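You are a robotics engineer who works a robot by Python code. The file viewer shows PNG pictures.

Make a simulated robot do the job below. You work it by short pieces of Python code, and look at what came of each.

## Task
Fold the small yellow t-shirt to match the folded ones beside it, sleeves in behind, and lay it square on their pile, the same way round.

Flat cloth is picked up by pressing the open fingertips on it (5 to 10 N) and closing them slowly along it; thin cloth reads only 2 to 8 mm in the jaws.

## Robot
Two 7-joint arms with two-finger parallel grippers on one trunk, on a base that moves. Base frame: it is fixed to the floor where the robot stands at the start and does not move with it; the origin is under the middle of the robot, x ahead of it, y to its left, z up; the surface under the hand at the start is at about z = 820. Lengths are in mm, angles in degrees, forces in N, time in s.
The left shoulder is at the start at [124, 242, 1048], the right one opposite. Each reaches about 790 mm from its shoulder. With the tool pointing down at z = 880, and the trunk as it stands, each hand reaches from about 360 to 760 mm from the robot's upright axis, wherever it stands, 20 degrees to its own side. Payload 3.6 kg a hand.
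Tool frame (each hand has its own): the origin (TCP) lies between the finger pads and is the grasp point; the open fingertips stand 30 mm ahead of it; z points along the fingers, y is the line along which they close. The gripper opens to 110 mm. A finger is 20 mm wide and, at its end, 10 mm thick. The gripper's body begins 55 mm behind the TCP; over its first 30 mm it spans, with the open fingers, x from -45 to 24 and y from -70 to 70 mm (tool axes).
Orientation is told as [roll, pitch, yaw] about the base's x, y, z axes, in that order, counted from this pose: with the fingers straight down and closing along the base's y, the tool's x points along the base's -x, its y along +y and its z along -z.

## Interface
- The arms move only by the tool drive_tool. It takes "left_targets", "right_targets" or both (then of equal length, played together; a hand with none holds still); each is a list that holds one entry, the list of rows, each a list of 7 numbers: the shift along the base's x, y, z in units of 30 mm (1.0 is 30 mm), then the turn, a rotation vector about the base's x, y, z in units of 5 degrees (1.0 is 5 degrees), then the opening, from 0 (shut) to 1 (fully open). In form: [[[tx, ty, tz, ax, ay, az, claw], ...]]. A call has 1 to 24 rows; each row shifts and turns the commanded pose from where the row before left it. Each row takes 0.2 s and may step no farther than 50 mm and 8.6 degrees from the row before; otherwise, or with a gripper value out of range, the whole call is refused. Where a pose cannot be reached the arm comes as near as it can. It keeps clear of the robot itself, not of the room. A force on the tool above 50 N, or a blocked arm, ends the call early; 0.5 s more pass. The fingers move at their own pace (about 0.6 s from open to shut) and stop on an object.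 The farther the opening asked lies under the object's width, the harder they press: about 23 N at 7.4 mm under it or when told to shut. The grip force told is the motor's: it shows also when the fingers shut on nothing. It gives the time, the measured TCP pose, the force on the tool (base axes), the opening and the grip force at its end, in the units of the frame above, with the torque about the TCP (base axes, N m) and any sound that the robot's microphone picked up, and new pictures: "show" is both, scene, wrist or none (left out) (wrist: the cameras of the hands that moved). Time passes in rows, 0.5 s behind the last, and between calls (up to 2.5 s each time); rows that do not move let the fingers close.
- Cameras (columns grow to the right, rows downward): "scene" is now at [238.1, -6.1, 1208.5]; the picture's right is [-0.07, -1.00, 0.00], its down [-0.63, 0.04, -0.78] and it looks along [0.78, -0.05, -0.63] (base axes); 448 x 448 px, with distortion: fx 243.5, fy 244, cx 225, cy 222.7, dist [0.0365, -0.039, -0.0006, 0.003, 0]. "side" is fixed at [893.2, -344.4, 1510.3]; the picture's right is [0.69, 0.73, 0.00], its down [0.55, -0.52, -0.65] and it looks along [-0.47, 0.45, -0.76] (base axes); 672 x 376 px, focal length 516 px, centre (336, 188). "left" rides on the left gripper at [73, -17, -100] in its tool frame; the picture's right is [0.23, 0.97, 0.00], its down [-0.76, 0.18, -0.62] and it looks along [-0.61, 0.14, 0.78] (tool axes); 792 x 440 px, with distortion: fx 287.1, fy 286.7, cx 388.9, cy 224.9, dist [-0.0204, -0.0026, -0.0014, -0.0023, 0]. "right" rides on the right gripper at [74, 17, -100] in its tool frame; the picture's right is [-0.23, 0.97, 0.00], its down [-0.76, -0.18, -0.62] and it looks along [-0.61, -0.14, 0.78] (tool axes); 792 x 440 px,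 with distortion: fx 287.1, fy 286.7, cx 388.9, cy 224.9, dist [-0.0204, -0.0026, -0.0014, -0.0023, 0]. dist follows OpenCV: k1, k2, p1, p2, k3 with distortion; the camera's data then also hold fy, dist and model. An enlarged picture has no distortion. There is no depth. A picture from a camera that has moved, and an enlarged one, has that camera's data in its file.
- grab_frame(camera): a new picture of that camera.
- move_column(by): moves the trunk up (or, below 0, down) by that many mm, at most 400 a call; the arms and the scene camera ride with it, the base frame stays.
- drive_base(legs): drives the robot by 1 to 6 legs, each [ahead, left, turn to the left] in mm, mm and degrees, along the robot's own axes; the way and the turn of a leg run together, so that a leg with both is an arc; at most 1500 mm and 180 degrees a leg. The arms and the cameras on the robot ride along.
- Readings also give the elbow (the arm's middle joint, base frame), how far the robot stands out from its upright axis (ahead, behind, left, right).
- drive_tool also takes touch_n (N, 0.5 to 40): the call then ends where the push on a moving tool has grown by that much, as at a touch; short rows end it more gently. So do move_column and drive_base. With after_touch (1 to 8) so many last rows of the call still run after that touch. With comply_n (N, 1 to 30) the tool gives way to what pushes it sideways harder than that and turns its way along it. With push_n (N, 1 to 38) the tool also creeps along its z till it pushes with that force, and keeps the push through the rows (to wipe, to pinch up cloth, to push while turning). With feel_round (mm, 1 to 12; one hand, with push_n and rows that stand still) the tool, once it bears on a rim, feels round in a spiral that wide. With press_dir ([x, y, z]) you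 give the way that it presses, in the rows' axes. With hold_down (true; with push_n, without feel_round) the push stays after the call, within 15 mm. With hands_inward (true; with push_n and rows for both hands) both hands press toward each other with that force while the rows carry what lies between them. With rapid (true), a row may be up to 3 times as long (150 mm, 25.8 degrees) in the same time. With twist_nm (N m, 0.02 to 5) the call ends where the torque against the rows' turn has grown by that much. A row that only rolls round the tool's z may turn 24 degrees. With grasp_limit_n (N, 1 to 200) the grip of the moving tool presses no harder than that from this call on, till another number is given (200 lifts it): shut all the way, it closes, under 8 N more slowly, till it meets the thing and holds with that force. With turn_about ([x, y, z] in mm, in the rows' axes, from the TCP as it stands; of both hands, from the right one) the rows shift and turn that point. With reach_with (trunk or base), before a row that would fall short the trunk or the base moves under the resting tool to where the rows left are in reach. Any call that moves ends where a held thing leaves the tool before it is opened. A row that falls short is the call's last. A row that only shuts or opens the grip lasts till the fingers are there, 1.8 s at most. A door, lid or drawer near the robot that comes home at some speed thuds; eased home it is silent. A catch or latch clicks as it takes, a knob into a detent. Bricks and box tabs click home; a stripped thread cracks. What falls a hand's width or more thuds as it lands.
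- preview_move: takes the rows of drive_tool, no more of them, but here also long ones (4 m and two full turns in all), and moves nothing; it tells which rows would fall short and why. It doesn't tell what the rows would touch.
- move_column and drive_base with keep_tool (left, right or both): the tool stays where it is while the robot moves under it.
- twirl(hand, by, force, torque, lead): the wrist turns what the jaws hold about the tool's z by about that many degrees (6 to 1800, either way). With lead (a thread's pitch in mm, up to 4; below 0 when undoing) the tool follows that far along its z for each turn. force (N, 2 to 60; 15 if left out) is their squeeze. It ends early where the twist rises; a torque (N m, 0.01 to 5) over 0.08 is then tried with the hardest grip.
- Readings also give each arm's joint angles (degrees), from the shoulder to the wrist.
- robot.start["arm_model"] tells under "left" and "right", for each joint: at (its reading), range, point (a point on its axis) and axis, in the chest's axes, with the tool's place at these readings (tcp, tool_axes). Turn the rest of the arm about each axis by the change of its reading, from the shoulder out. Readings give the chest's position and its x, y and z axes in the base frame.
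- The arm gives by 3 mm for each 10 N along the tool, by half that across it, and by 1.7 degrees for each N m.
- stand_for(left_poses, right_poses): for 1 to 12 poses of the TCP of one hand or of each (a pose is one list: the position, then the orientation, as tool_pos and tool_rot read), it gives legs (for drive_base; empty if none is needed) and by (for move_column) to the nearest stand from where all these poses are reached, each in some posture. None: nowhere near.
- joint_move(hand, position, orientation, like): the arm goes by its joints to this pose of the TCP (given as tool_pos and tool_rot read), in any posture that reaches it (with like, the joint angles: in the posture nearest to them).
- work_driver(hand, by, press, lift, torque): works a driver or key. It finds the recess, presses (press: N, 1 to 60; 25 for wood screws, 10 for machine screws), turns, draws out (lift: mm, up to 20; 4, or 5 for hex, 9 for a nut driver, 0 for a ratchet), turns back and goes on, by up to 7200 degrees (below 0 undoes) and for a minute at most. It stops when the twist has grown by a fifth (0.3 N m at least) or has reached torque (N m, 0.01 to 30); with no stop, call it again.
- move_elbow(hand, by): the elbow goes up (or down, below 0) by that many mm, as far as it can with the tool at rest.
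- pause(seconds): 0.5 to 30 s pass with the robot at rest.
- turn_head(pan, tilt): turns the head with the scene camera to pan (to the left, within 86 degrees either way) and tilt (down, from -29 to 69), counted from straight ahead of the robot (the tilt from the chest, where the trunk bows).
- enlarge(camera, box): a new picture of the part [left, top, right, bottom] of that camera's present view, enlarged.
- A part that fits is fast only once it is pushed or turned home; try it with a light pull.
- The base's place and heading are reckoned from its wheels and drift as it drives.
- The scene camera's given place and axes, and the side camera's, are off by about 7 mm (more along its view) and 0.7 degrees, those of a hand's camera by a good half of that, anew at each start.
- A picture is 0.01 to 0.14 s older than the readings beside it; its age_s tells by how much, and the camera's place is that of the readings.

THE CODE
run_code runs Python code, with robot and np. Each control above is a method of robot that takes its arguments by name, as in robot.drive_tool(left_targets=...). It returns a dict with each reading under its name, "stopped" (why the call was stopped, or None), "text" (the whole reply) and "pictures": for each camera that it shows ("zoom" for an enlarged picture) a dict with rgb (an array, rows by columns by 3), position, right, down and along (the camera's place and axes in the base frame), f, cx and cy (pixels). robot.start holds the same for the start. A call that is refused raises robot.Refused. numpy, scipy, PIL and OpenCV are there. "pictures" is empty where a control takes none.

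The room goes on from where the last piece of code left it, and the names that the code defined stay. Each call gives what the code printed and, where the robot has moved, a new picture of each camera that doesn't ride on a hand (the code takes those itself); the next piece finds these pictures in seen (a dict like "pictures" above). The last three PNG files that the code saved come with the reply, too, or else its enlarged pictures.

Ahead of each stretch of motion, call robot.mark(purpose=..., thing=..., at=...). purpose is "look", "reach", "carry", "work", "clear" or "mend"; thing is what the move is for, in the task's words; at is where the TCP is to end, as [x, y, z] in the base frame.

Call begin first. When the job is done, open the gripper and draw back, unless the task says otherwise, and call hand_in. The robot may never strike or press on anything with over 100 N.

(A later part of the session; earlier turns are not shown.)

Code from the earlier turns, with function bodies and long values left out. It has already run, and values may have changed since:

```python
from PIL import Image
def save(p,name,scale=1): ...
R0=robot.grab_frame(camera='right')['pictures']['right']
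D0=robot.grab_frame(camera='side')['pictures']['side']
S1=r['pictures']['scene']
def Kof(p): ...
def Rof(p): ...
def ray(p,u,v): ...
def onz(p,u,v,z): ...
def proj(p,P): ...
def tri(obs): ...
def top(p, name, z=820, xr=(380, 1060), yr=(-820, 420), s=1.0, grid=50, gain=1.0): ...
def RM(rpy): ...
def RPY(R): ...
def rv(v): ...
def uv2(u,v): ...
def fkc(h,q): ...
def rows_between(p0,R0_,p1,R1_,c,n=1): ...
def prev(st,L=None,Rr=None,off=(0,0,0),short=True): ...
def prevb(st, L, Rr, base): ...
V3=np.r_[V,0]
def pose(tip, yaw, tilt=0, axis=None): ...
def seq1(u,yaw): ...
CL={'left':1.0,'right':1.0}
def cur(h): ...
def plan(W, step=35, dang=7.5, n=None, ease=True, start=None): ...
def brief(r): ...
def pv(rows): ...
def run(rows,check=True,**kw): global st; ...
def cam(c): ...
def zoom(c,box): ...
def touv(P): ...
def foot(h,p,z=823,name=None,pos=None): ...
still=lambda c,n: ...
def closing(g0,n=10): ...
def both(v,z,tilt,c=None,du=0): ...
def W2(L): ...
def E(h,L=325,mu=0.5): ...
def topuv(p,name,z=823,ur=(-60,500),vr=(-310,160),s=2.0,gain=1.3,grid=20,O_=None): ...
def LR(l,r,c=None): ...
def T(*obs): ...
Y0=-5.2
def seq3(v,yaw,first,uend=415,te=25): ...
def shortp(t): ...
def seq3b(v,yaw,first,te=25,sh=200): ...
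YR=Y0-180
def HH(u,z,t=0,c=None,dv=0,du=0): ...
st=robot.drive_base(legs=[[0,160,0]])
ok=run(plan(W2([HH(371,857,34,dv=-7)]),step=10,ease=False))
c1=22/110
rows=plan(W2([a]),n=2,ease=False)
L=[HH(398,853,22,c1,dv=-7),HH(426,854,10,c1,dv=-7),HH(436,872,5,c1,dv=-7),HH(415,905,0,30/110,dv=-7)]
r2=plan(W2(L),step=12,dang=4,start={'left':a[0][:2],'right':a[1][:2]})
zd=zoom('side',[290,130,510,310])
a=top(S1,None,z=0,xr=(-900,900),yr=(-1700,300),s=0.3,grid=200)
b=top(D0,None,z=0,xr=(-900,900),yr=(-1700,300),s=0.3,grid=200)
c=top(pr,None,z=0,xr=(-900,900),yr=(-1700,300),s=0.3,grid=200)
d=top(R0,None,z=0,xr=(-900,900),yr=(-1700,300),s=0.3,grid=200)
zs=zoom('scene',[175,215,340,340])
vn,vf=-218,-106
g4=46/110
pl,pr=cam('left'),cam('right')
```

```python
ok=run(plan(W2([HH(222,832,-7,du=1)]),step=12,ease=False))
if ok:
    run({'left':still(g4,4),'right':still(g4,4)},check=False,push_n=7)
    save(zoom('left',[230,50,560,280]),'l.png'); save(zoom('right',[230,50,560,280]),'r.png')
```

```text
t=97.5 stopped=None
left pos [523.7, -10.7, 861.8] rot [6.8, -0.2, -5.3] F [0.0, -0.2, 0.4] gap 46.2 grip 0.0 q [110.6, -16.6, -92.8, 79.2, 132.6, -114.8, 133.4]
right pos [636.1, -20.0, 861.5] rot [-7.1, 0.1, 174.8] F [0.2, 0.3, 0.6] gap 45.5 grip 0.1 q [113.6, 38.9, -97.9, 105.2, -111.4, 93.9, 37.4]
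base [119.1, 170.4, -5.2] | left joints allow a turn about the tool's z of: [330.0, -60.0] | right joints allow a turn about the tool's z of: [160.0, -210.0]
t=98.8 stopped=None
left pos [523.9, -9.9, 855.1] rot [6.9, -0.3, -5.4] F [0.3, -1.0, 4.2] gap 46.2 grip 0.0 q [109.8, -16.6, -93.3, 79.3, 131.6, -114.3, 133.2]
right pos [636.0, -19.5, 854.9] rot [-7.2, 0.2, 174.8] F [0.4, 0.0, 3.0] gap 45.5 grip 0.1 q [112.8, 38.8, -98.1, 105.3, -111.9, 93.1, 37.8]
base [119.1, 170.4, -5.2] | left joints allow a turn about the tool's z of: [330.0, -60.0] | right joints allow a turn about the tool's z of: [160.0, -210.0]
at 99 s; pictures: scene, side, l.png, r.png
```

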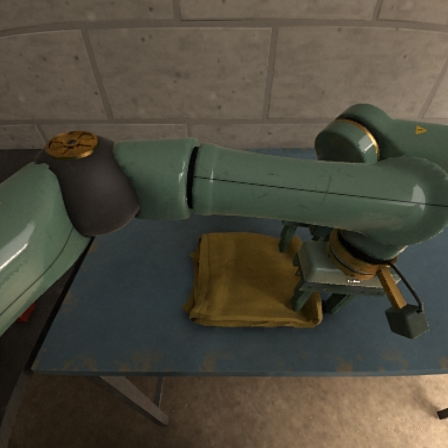

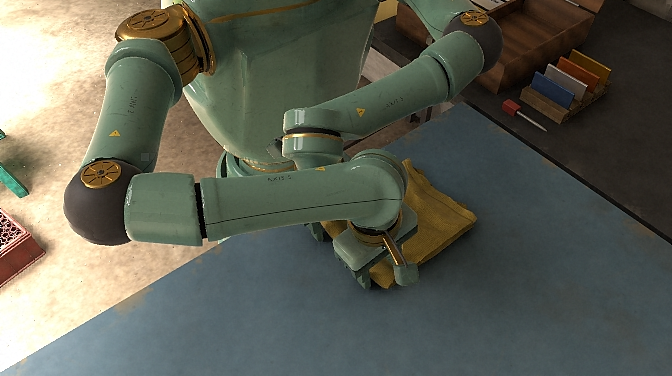

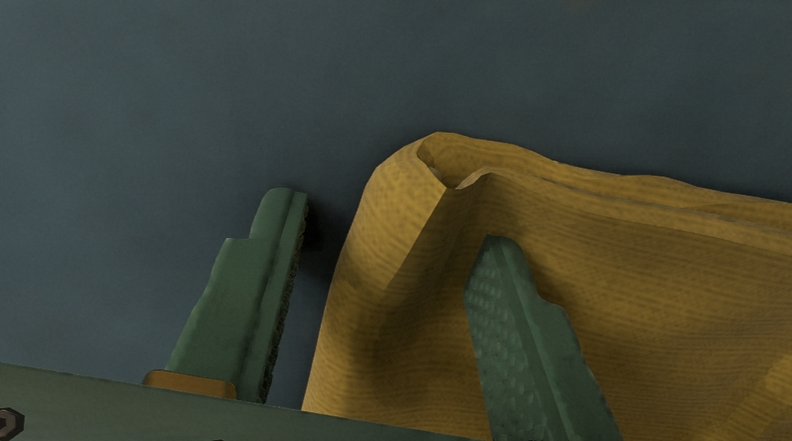

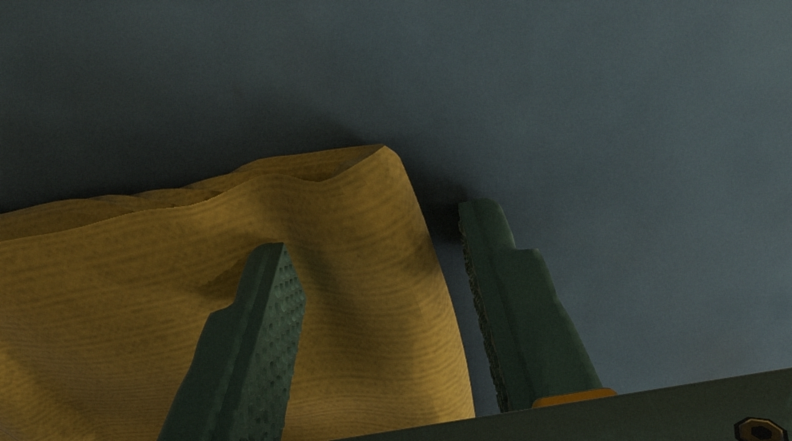

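```python
robot.mark(purpose='work',thing='folded yellow t-shirt',at=[*map(float,uv2(217,vn)),855.])
run({'left':still(g4,3)+closing(g4,9),'right':still(g4,3)+closing(g4,9)},check=False,push_n=7)
save(zoom('left',[230,50,560,280]),'l.png'); save(zoom('right',[230,50,560,280]),'r.png')
save(zoom('scene',[180,200,380,350]),'z.png',2)
```

```text
t=102.3 stopped=stopped in row 9 (right hand): the held thing left the tool; the commanded pose is now the measured one
left pos [524.5, -9.4, 857.3] rot [7.1, -0.1, -5.2] F [0.7, 1.4, 3.9] gap 14.5 grip 3.1 q [110.3, -16.6, -93.4, 79.0, 132.3, -114.4, 133.1]
right pos [636.5, -17.4, 855.9] rot [-7.6, 0.2, 174.8] F [-0.1, -0.2, 3.8] gap 14.9 grip 2.5 q [112.6, 38.7, -97.7, 105.0, -111.6, 93.0, 37.8]
base [119.1, 170.4, -5.2] | left joints allow a turn about the tool's z of: [330.0, -60.0] | right joints allow a turn about the tool's z of: [160.0, -210.0] | stopped in row 9 (right hand): the held thing left the tool; the commanded pose is now the measured one
at 102 s; pictures: scene, side, l.png, r.png, z.png
```

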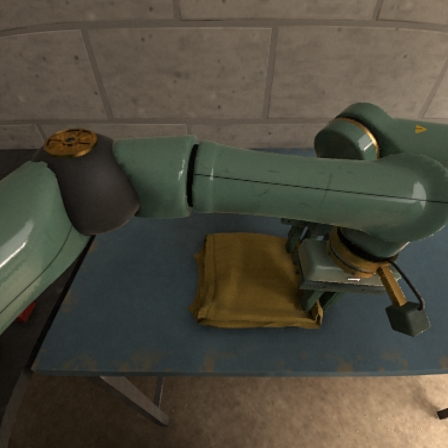

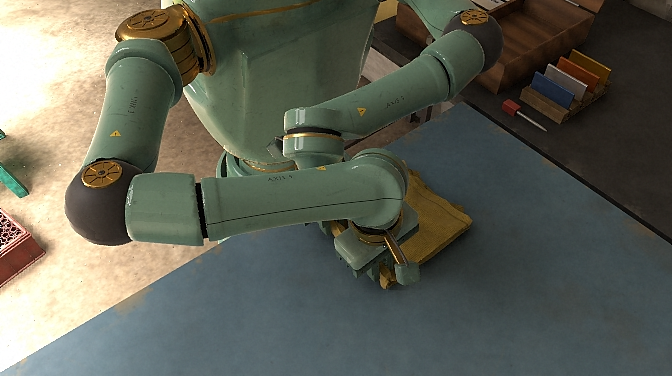

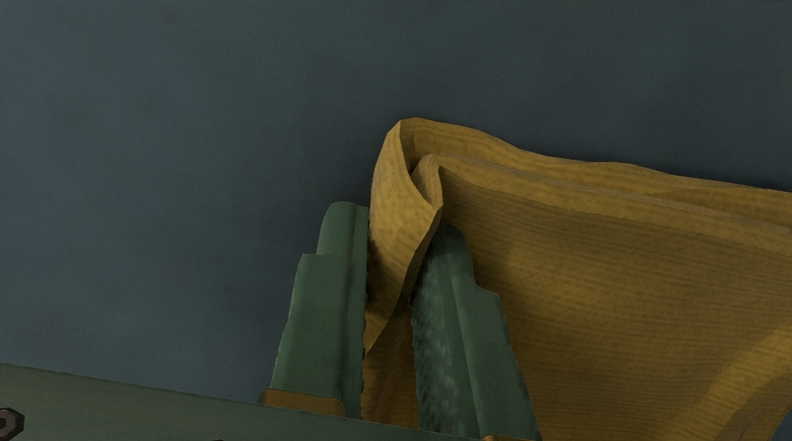

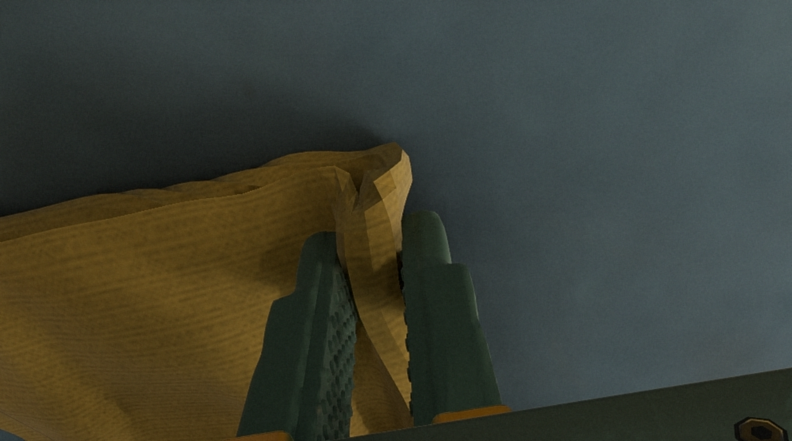

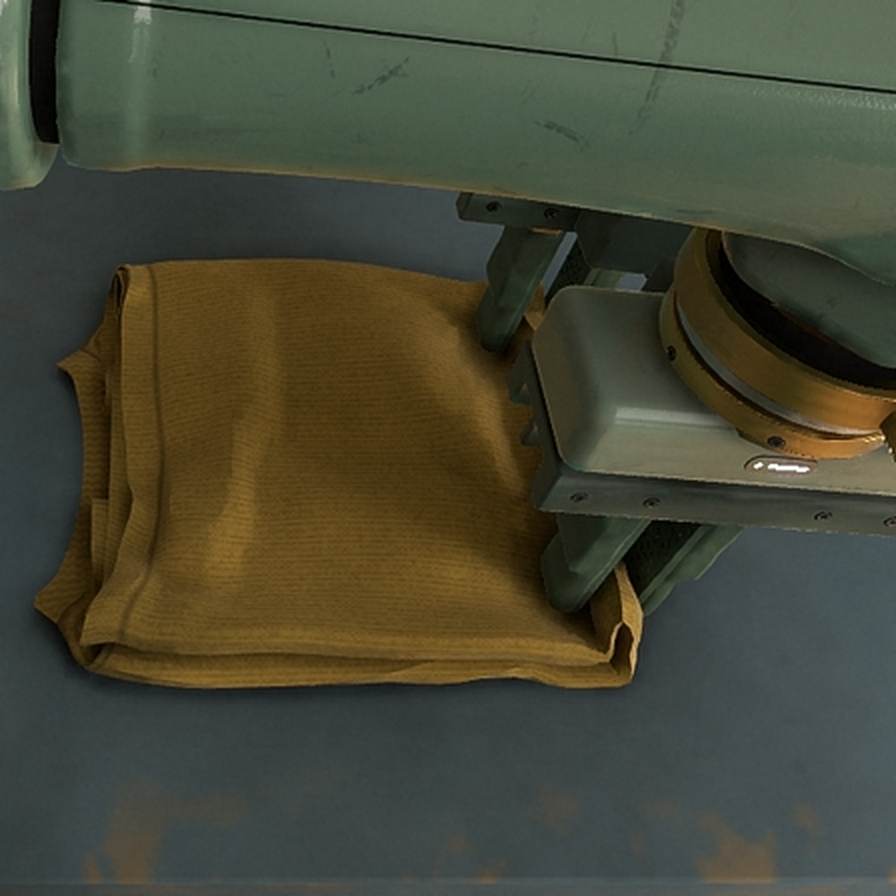

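```python
run({'left':closing(14/110,3),'right':closing(14/110,3)},check=False,push_n=5)
save(zoom('left',[230,50,560,280]),'l.png'); save(zoom('right',[230,50,560,280]),'r.png')
```

```text
t=103.7 stopped=None
left pos [524.9, -10.0, 857.1] rot [7.2, -0.2, -5.2] F [0.1, -0.3, 5.4] gap 8.2 grip 16.4 q [110.3, -16.8, -93.5, 78.6, 132.3, -114.5, 133.0]
right pos [637.1, -17.1, 856.6] rot [-7.5, 0.4, 175.0] F [0.0, 1.5, 6.1] gap 8.2 grip 23.1 q [112.7, 38.6, -97.8, 105.1, -111.8, 93.0, 37.7]
base [119.1, 170.4, -5.2] | left joints allow a turn about the tool's z of: [330.0, -60.0] | right joints allow a turn about the tool's z of: [160.0, -210.0]
at 104 s; pictures: scene, side, l.png, r.png
```

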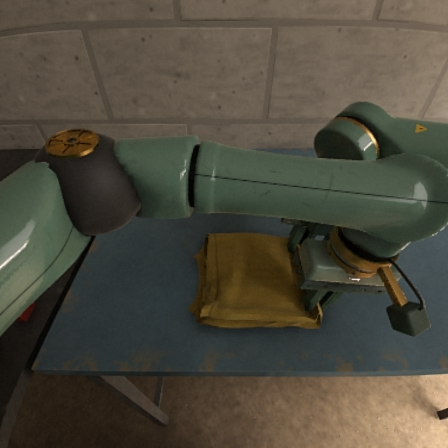

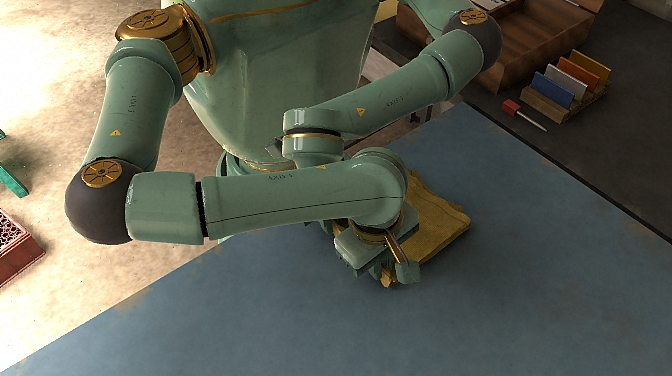

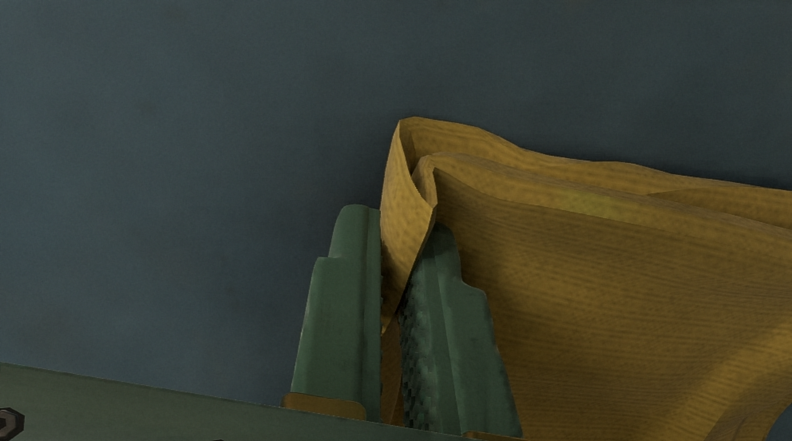

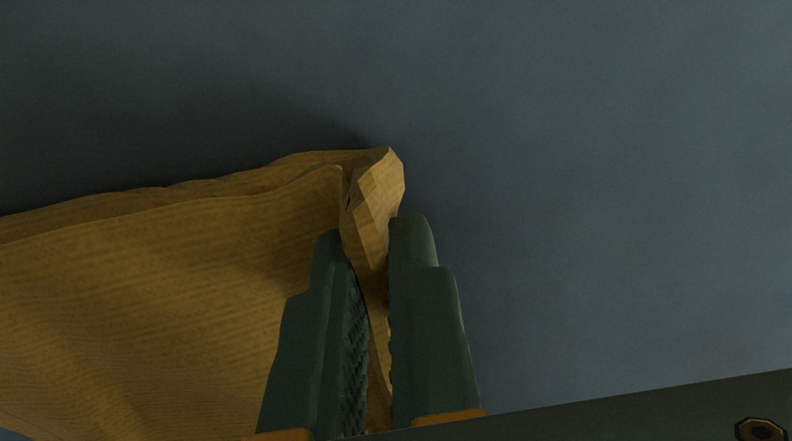

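```python
robot.mark(purpose='carry',thing='folded yellow t-shirt',at=[520.,-600.,905.])
vn,vf=-217.5,-105.5
ok=run(plan(W2([HH(226,850,-7,du=1.5),HH(262,935,-4,du=1.5),HH(325,1015,0,du=1.5),HH(355,1070,0,du=1.5)]),step=20))
pl,pr=cam('left'),cam('right'); save(pl,'l.png'); save(pr,'r.png')
save(zoom('side',[300,40,600,300]),'z0.png',1.5)
```

```text
NOT RUN: left hand would fall short: row 16 (row 16: joint 5 at its end (1 is at the shoulder); short by 14.0 mm and 0.0 degrees; another posture of the arm reaches the last pose; with reach_with the robot looks for a place from which the rows are in reach)
at 104 s; pictures: scene, side, l.png, r.png, z0.png
```

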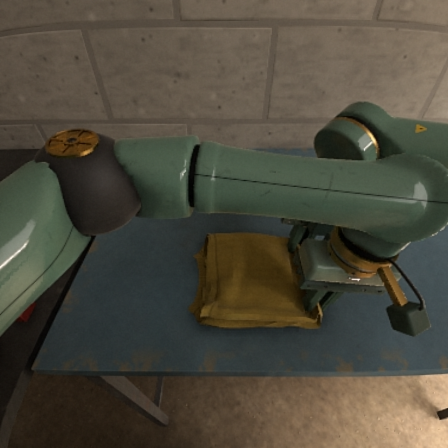

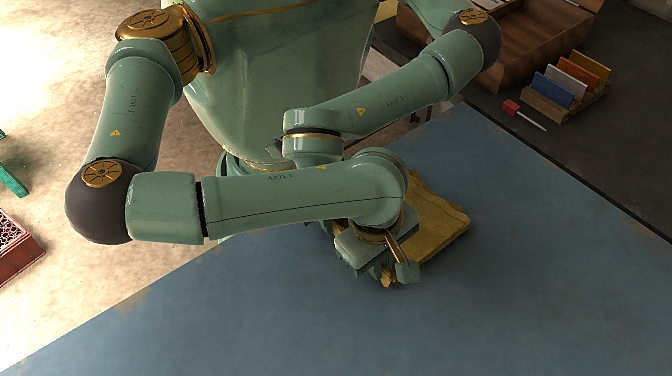

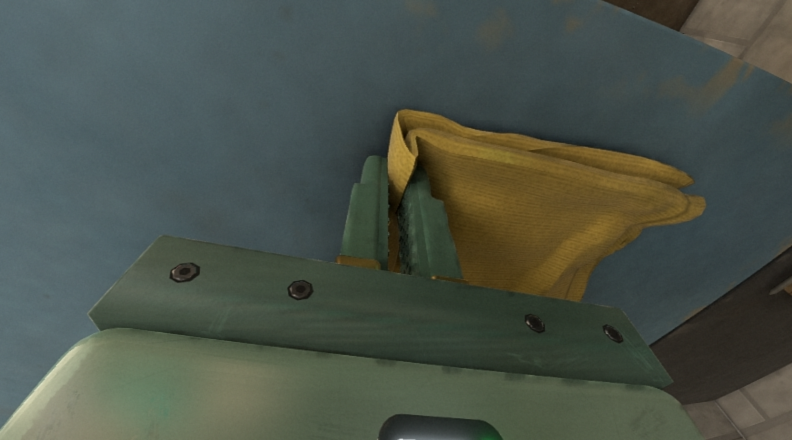

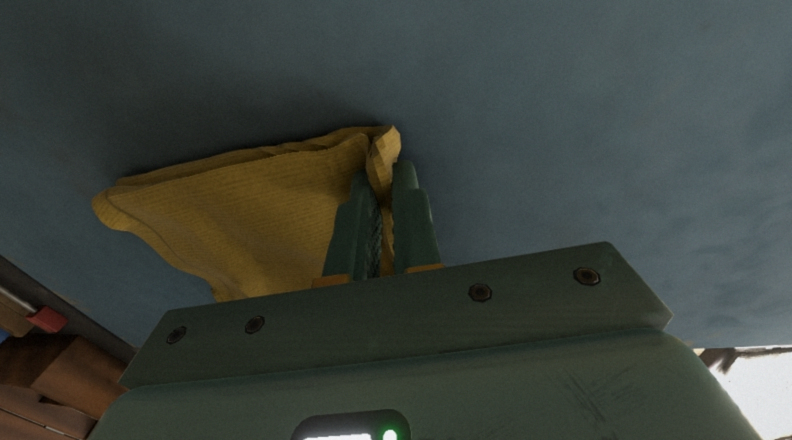

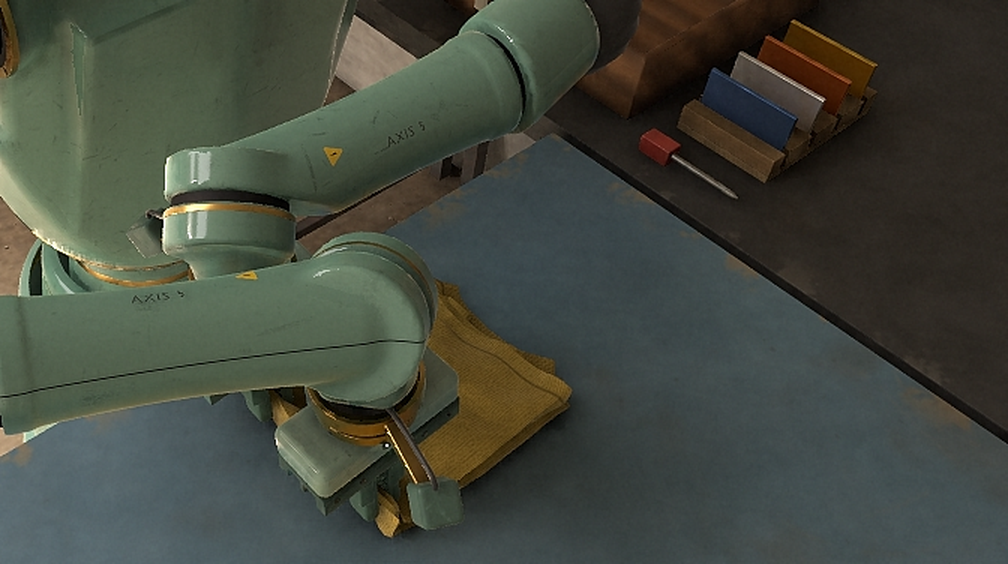

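```python
HALF=56.0
def PP(mid,z,psi,t=0,c=None):
    # pair pose: psi = turn about z from the grasp heading; t>0: fingers lean toward the chest side
    Rz=rv([0,0,psi]); a=Rz@V3; m=np.r_[mid,z]
    return (*pose(m-HALF*a,Y0+psi,t,-a),c),(*pose(m+HALF*a-[0,0,0.5],YR+psi,t,-a),c)
vm=-161.5
for top_t in (0,-12):
  for vtop in (-161,-130):
    L=[PP(uv2(226,vm),850,0,-7),PP(uv2(262,vm),935,0,-5),PP(uv2(320,vm+3),1010,0,-3),PP(uv2(345,vm+5),1050,-10,0),PP(uv2(355,vtop),1085,-50,top_t/2),PP(uv2(360,vtop-15),1100,-89,top_t)]
    print(top_t,vtop,shortp(pv(plan(W2(L),step=28,dang=7))))
    for v0 in (-215,-185):
        L2=L+[PP(uv2(360,v0),1090,-89,top_t),PP(uv2(360,v0+100),1000,-89,0),PP(uv2(360,v0+195),905,-89,25),PP(uv2(360,v0+250),905,-89,5)]
        print('   lay',v0,shortp(prev(st,[a[:2] for a,b in L2],[b[:2] for a,b in L2])))
```

```text
0 -161 left hand would fall short: row 11, 12, 13, 14, 15, 17, 19, 21 (row 11: joint 5 at its end (1 is at the shoulder); short by 4.0 mm and 2.0 degrees
   lay -215 left hand would fall short: row 5, 6, 7, 8, 9, 10 (row 5: joint 5 at its end (1 is at the shoulder); short by 55.0 mm and 39.0 degrees || right hand would fall short: row 8, 9, 10 (row 8: the arm would meet the other arm; short by 122.0 mm and 0.0 degrees
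   lay -185 left hand would fall short: row 5, 6, 7, 8, 9, 10 (row 5: joint 5 at its end (1 is at the shoulder); short by 55.0 mm and 39.0 degrees || right hand would fall short: row 9, 10 (row 9: the arm is stretched; short by 37.0 mm and 7.0 degrees
0 -130 left hand would fall short: row 11, 12, 13, 14, 16, 18, 20, 22 (row 11: joint 5 at its end (1 is at the shoulder); short by 5.0 mm and 2.0 degrees
   lay -215 left hand would fall short: row 5, 6, 7, 8, 9, 10 (row 5: joint 5 at its end (1 is at the shoulder); short by 68.0 mm and 38.0 degrees || right hand would fall short: row 8, 9, 10 (row 8: the arm would meet the other arm; short by 108.0 mm and 0.0 degrees
   lay -185 left hand would fall short: row 5, 6, 7, 8, 9, 10 (row 5: joint 5 at its end (1 is at the shoulder); short by 68.0 mm and 38.0 degrees || right hand would fall short: row 9, 10 (row 9: the arm is stretched; short by 38.0 mm and 7.0 degrees
-12 -161 left hand would fall short: row 11, 12, 13, 14, 16 (row 11: joint 5 at its end (1 is at the shoulder); short by 6.0 mm and 2.0 degrees
   lay -215 left hand would fall short: row 5, 6, 9, 10 (row 5: joint 5 at its end (1 is at the shoulder); short by 51.0 mm and 38.0 degrees || right hand would fall short: row 6, 9, 10 (row 6: the arm would meet the other arm; short by 27.0 mm and 19.0 degrees
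   lay -185 left hand would fall short: row 5, 6, 9, 10 (row 5: joint 5 at its end (1 is at the shoulder); short by 51.0 mm and 38.0 degrees || right hand would fall short: row 6, 9, 10 (row 6: the arm would meet the other arm; short by 28.0 mm and 20.0 degrees
-12 -130 left hand would fall short: row 11, 12, 13, 15 (row 11: joint 5 at its end (1 is at the shoulder); short by 5.0 mm and 2.0 degrees
   lay -215 left hand would fall short: row 5, 6, 9, 10 (row 5: joint 5 at its end (1 is at the shoulder); short by 64.0 mm and 37.0 degrees || right hand would fall short: row 9, 10 (row 9: the arm is stretched; short by 11.0 mm and 2.0 degrees
   lay -185 left hand would fall short: row 5, 6, 9, 10 (row 5: joint 5 at its end (1 is at the shoulder); short by 64.0 mm and 37.0 degrees || right hand would fall short: row 9, 10 (row 9: the arm is stretched; short by 37.0 mm and 7.0 degrees
at 104 s; pictures: scene, side
```

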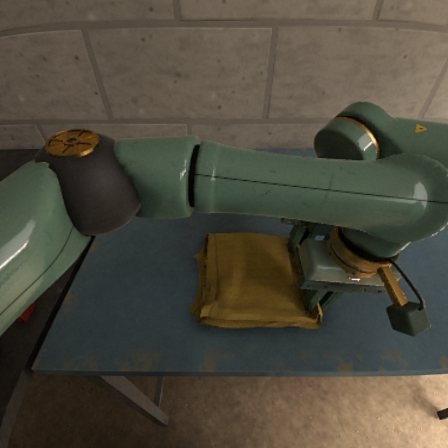

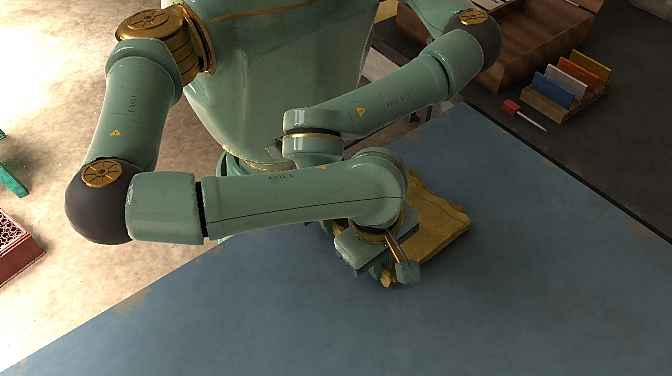

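```python
ok=run(plan(W2([PP(uv2(227,vm),850,0,-7),PP(uv2(266,vm),925,0,-4),PP(uv2(325,vm),982,0,0)]),step=20))
if ok:
    st=robot.move_column(by=120); brief(st); print(st['chest position'],st['chest axes'],st['trunk travel left (down, up)'],st['stands out'])
pl,pr=cam('left'),cam('right'); save(pl,'l.png'); save(pr,'r.png')
```

```text
t=106.6 stopped=None
left pos [534.7, 95.1, 1010.4] rot [-0.1, 0.4, -5.2] F [0.1, -0.4, 0.2] gap 7.6 grip 15.3 q [126.7, 7.0, -81.7, 99.6, 151.9, -119.1, 135.6]
right pos [646.0, 84.4, 1009.7] rot [-0.2, -0.4, 174.6] F [-0.2, 0.1, -0.3] gap 7.9 grip 22.6 q [131.4, 15.5, -95.0, 85.7, -104.1, 114.3, 32.4]
base [119.1, 170.4, -5.2] | left joints allow a turn about the tool's z of: [340.0, -70.0] | right joints allow a turn about the tool's z of: [170.0, -200.0]
t=108.7 stopped=None
left pos [535.4, 94.9, 1129.4] rot [-0.2, 0.0, -5.2] F [-0.2, 0.0, 0.1] gap 7.6 grip 15.3 q [132.7, 5.7, -101.2, 90.8, 154.2, -100.0, 110.4]
right pos [646.6, 84.8, 1128.5] rot [0.1, 0.0, 174.6] F [0.2, 0.1, 0.0] gap 7.9 grip 22.6 q [125.5, 10.5, -102.8, 72.7, -99.3, 110.8, 23.9]
base [119.2, 170.4, -5.2] | 
[180.5, 162.5, 1172.6] [[0.983, -0.0873, -0.1615], [0.0885, 0.9961, 0.0002], [0.1609, -0.0145, 0.9869]] [-286.0, 477.0] [630.0, 300.0, 310.0, 340.0]
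at 109 s; pictures: scene, side, l.png, r.png
```

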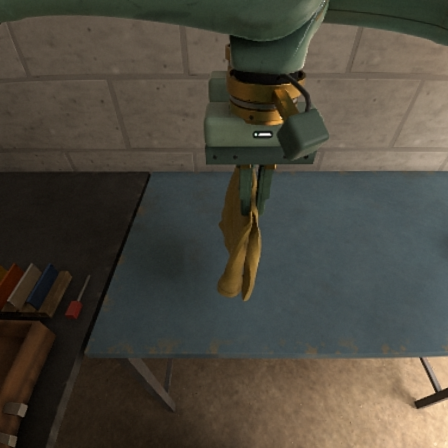

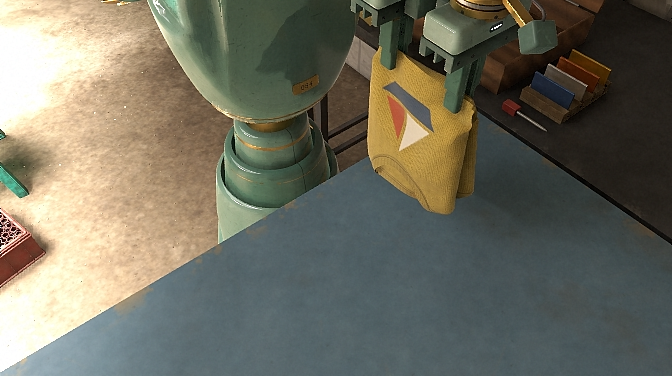

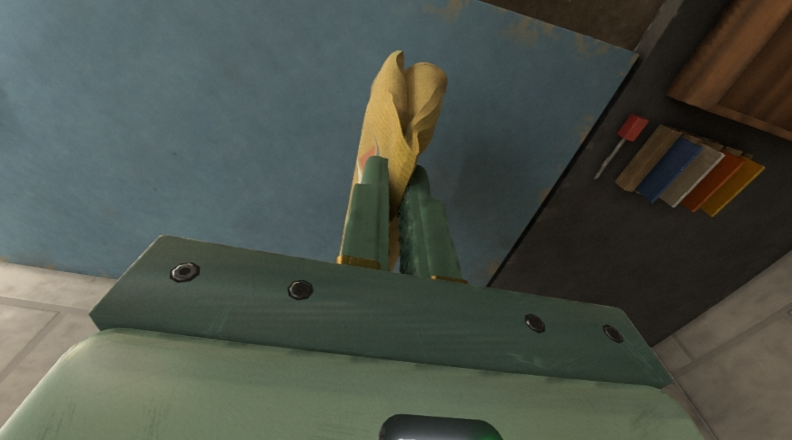

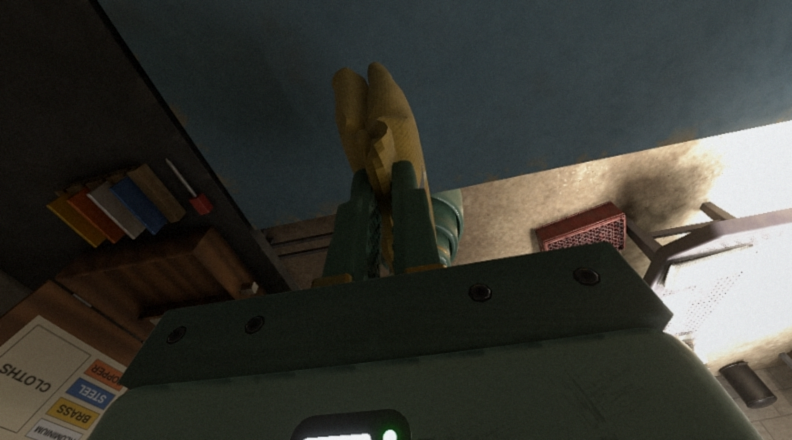

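```python
ax=touv(st['robot x, y, heading']); print(ax)
def rel(d,s): return uv2(ax[0]+s,ax[1]+d)
for d0,t0,te in [(400,5,15),(370,12,20),(345,18,25),(345,18,32),(320,22,32)]:
  for s in (0,-40):
    L=[PP(rel(465,-30),1102,-30,0),PP(rel((465+d0)/2,(s-30)/2),1105,-65,t0/2),PP(rel(d0,s),1105,-89,t0)]
    L2=L+[PP(rel(d0+40,s),1060,-89,t0),PP(rel(d0+130,s),980,-89,(t0+te)/2),PP(rel(d0+200,s),905,-89,te),PP(rel(d0+245,s),915,-89,te-12),PP(rel(d0+240,s),980,-89,te-20)]
    rows=plan(W2(L2),step=45,dang=8.3,ease=False)
    print(d0,t0,te,s,len(rows['left']),shortp(pv(rows)))
save(zoom('side',[340,20,520,240]),'z0.png',1.5)
```

```text
[ 362.1 -637.7]
400 5 15 0 23 left hand would fall short: row 20 (row 20: the arm is stretched; short by 5.0 mm and 0.0 degrees || right hand would fall short: row 20 (row 20: the arm is stretched; short by 8.0 mm and 0.0 degrees
400 5 15 -40 23 left hand would fall short: row 20 (row 20: the arm is stretched; short by 22.0 mm and 1.0 degrees
370 12 20 0 23 every row is in reach
370 12 20 -40 23 left hand would fall short: row 20 (row 20: the arm is stretched; short by 9.0 mm and 0.0 degrees
345 18 25 0 24 left hand would fall short: row 12, 13 (row 12: joint 5 at its end (1 is at the shoulder); short by 12.0 mm and 7.0 degrees
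345 18 25 -40 24 left hand would fall short: row 12, 13 (row 12: joint 5 at its end (1 is at the shoulder); short by 5.0 mm and 4.0 degrees
345 18 32 0 24 left hand would fall short: row 12, 13, 21 (row 12: joint 5 at its end (1 is at the shoulder); short by 12.0 mm and 7.0 degrees || right hand would fall short: row 21 (row 21: the arm is stretched; short by 19.0 mm and 1.0 degrees
345 18 32 -40 24 left hand would fall short: row 12, 13, 21 (row 12: joint 5 at its end (1 is at the shoulder); short by 8.0 mm and 4.0 degrees || right hand would fall short: row 21 (row 21: the arm is stretched; short by 5.0 mm and 0.0 degrees
320 22 32 0 24 left hand would fall short: row 11, 12, 13 (row 11: joint 5 at its end (1 is at the shoulder); short by 9.0 mm and 4.0 degrees
320 22 32 -40 24 left hand would fall short: row 11, 12, 13 (row 11: joint 5 at its end (1 is at the shoulder); short by 3.0 mm and 1.0 degrees
at 111 s; pictures: scene, side, z0.png
```

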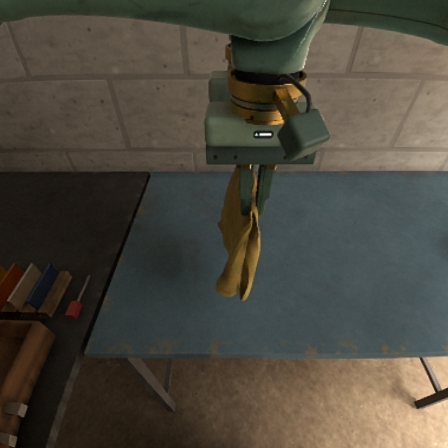

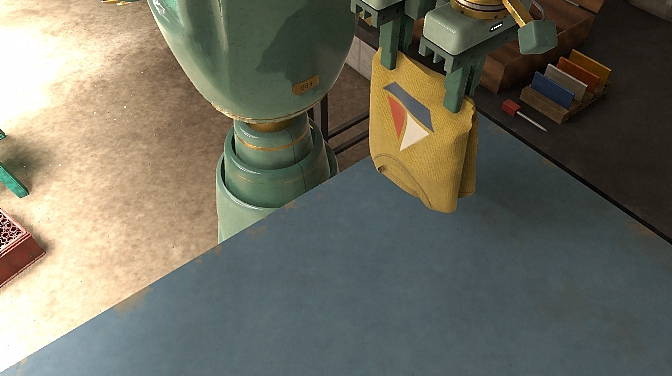

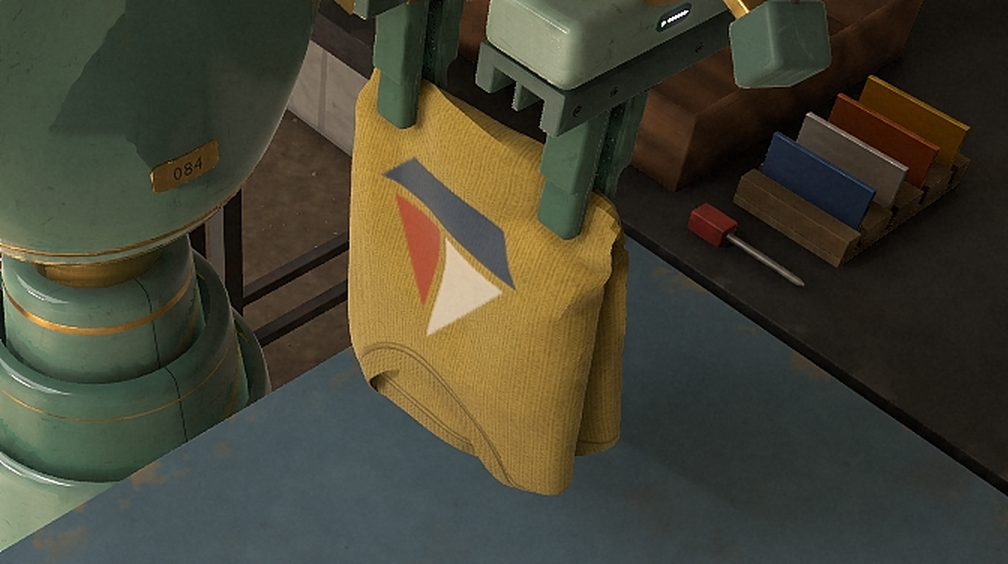

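```python
robot.mark(purpose='carry',thing='folded yellow t-shirt',at=[520.,-600.,905.])
L=[PP(rel(465,-30),1104,-30,0),PP(rel(420,-15),1110,-65,6),PP(rel(375,0),1112,-90,12)]
ok=run(plan(W2(L),step=22,dang=6))
save(zoom('side',[260,0,520,240]),'z0.png',1.3)
r=robot.turn_head(pan=-62,tilt=56); S3=r['pictures']['scene']; save(S3,'scene.png',2)
top(S3,'a.png',z=0,xr=(-700,900),yr=(-1500,200),s=0.5,grid=100);
```

```text
NOT RUN: left hand would fall short: row 17 (row 17: joint 5 at its end (1 is at the shoulder); short by 5.0 mm and 5.0 degrees; another posture of the arm reaches the last pose; with reach_with the robot looks for a place from which the rows are in reach)
at 112 s; pictures: scene, side, z0.png, scene.png, a.png
```

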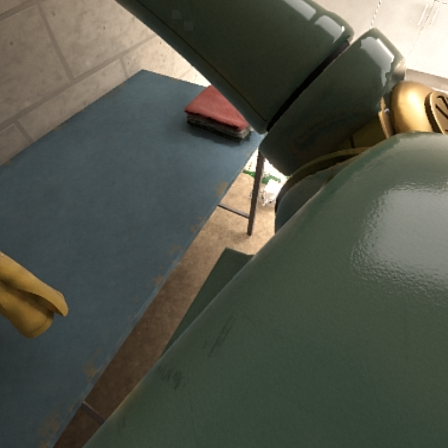

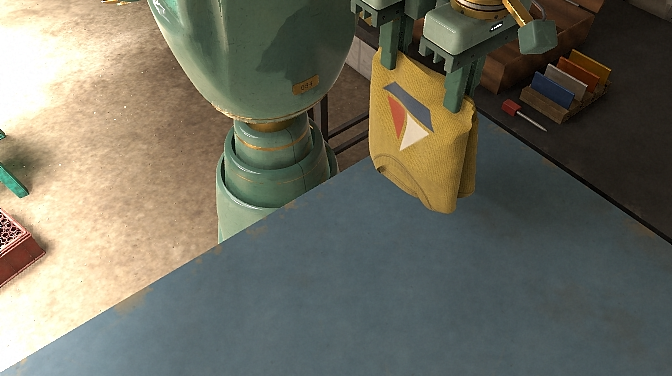

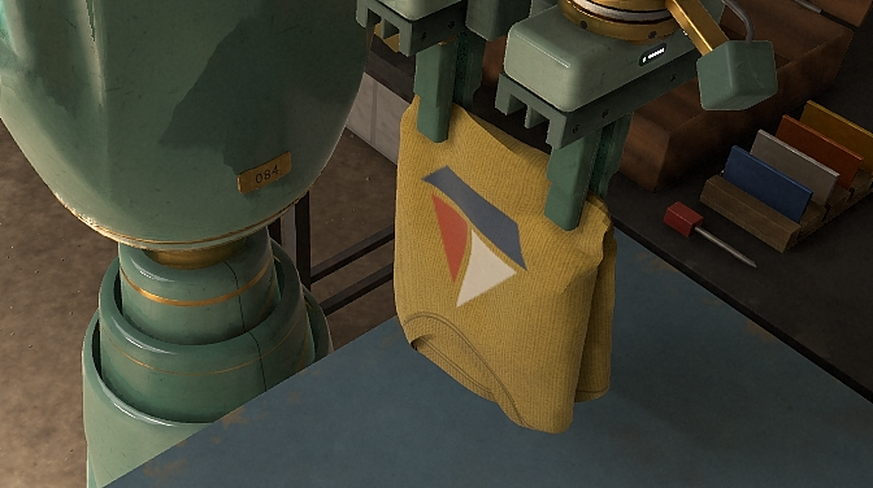

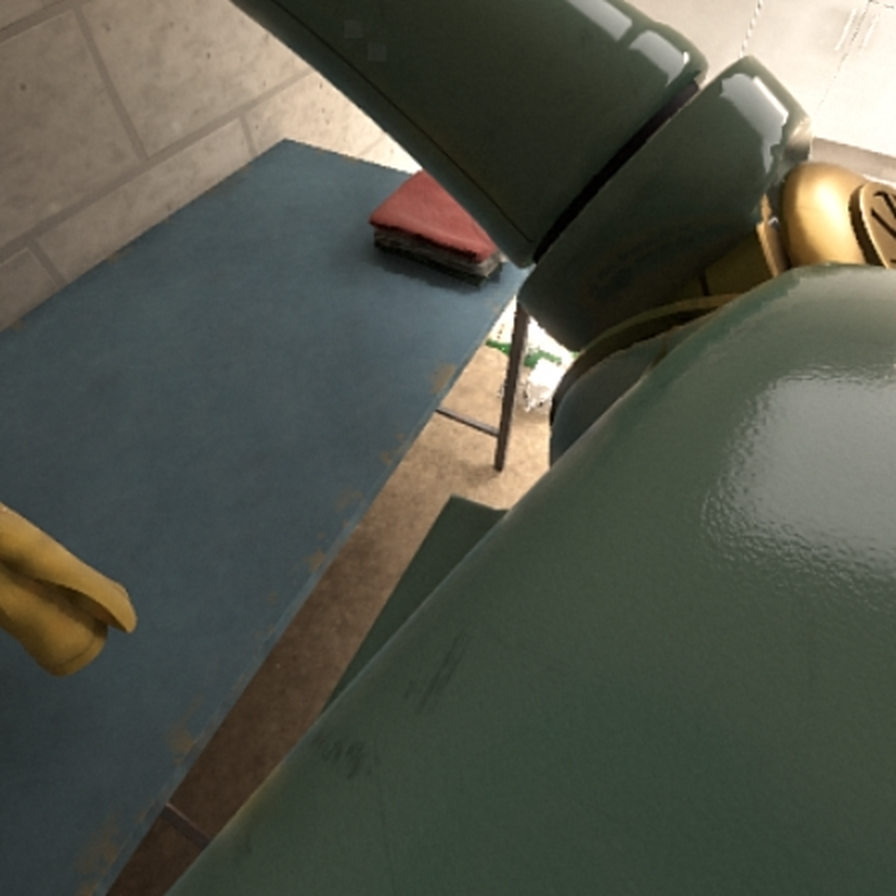

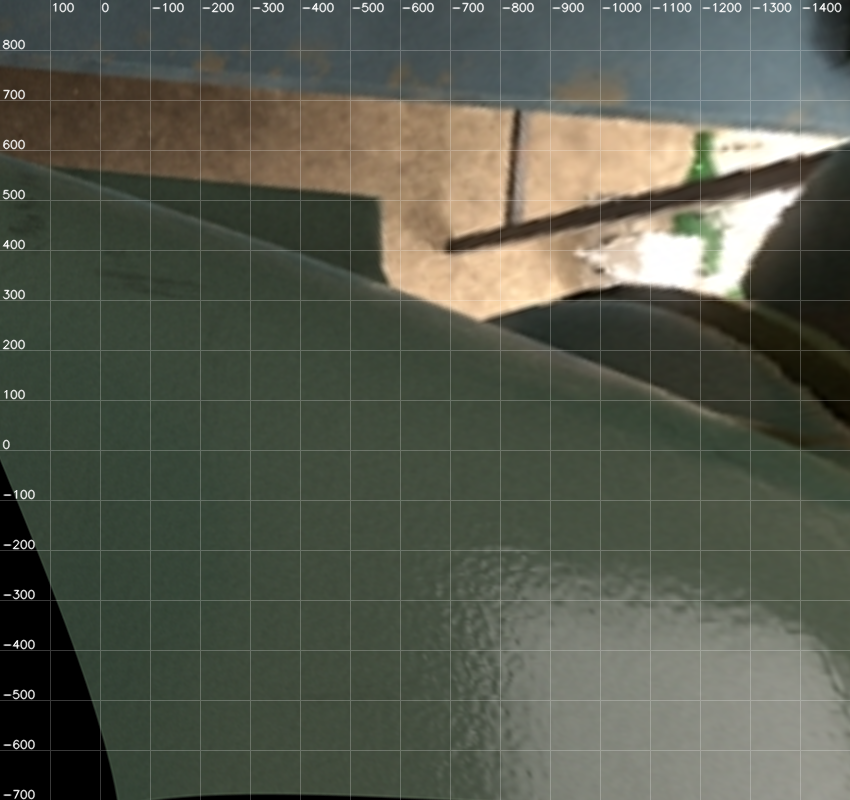

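```python
zr=zoom('right',[480,90,792,330]); save(zr,'z0.png',1.3)
a=top(zr,None,z=0,xr=(-900,600),yr=(-1500,100),s=0.4,grid=100,gain=0.9)
b=top(cam('side'),None,z=0,xr=(-900,600),yr=(-1500,100),s=0.4,grid=100,gain=0.9)
Image.fromarray(np.hstack([a,b])).save('a.png')
Image.fromarray(S1['rgb'][280:420,280:420]).resize((840,840),Image.LANCZOS).save('b.png')
```

```text
at 112 s; pictures: z0.png, a.png, b.png
```

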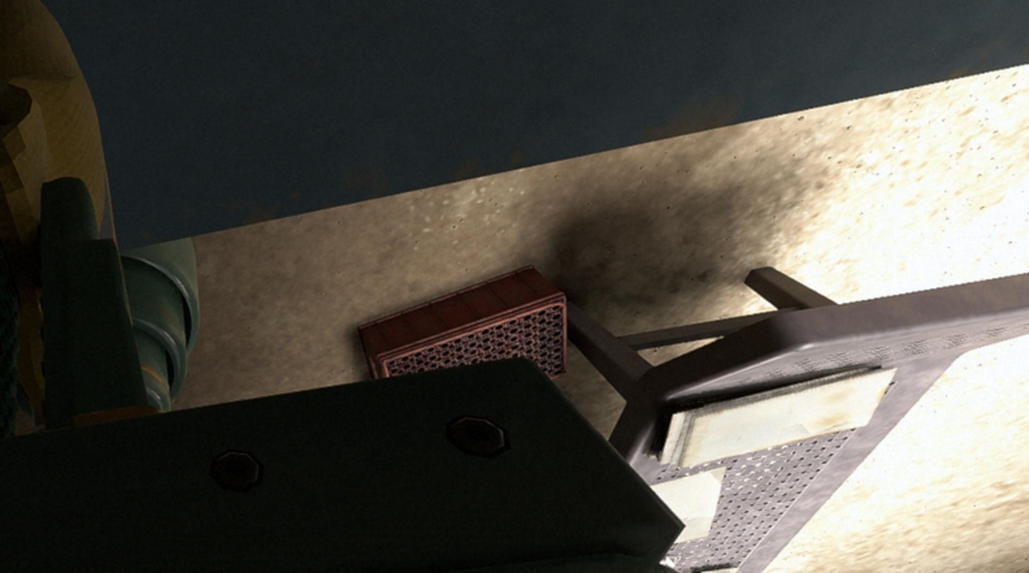

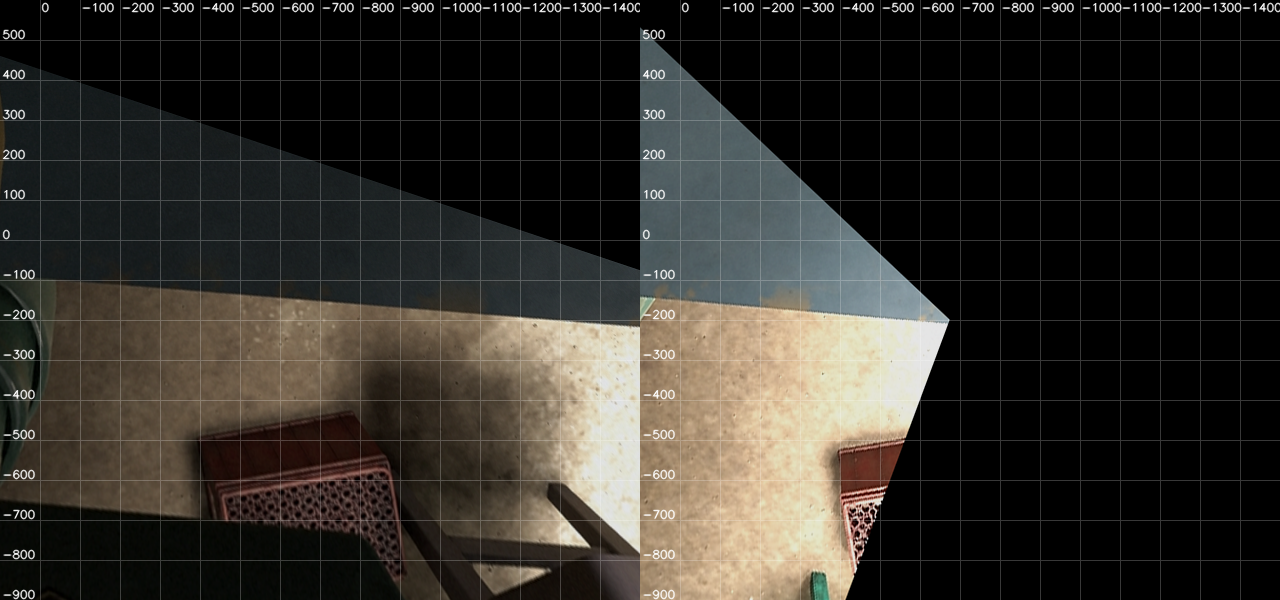

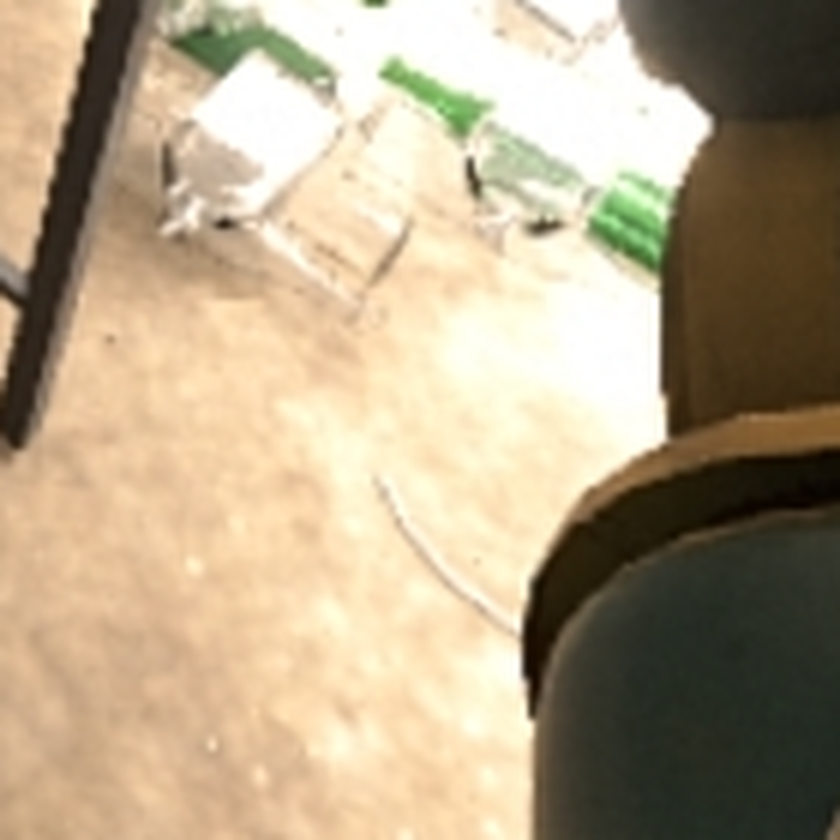

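```python
L=[PP(rel(468,-30),1099,-30,2),PP(rel(432,-22),1099,-65,8),PP(rel(385,-15),1099,-90,13)]
ok=run(plan(W2(L),step=22,dang=6))
if ok:
    save(zoom('side',[260,0,520,240]),'z0.png',1.3)
    r=robot.turn_head(pan=0,tilt=58)
    bx,by,bh=st['robot x, y, heading']
    tgt=np.array([28.,-552.]); d=tgt-[bx,by]; c_,s_=np.cos(np.radians(bh)),np.sin(np.radians(bh))
    leg=[float(d[0]*c_+d[1]*s_),float(-d[0]*s_+d[1]*c_),0.9]; print(leg)
    st=robot.drive_base(legs=[leg]); brief(st)
    pl,pr=cam('left'),cam('right'); save(pl,'l.png'); save(pr,'r.png')
```

```text
t=116.4 stopped=None
left pos [514.1, 176.8, 1127.7] rot [-12.4, -0.3, -94.9] F [0.3, -0.2, -0.1] gap 7.3 grip 14.9 q [124.1, 20.3, -93.3, 100.5, 163.7, -113.8, 27.9]
right pos [503.0, 64.2, 1129.2] rot [13.0, -0.3, 84.8] F [0.2, 0.7, -0.2] gap 7.6 grip 21.7 q [122.8, 24.9, -91.7, 103.3, -93.7, 117.1, 130.4]
base [119.2, 170.4, -5.2] | left joints allow a turn about the tool's z of: [0.0, 0.0] | right joints allow a turn about the tool's z of: [40.0, -300.0]
[-25.35168121890011, -727.6925808742145, 0.9]
t=123.2 stopped=None
left pos [421.7, -545.1, 1127.3] rot [-12.4, -0.3, -94.2] F [-0.2, -0.7, 0.1] gap 7.3 grip 14.1 q [124.0, 20.4, -93.3, 100.6, 163.6, -113.8, 28.0]
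right pos [412.4, -658.0, 1129.4] rot [12.9, -0.3, 85.5] F [-0.2, 0.8, -0.1] gap 7.6 grip 21.8 q [122.8, 24.9, -91.7, 103.2, -93.7, 117.1, 130.3]
base [29.1, -558.3, -4.4] |
at 123 s; pictures: scene, side, z0.png, l.png, r.png
```

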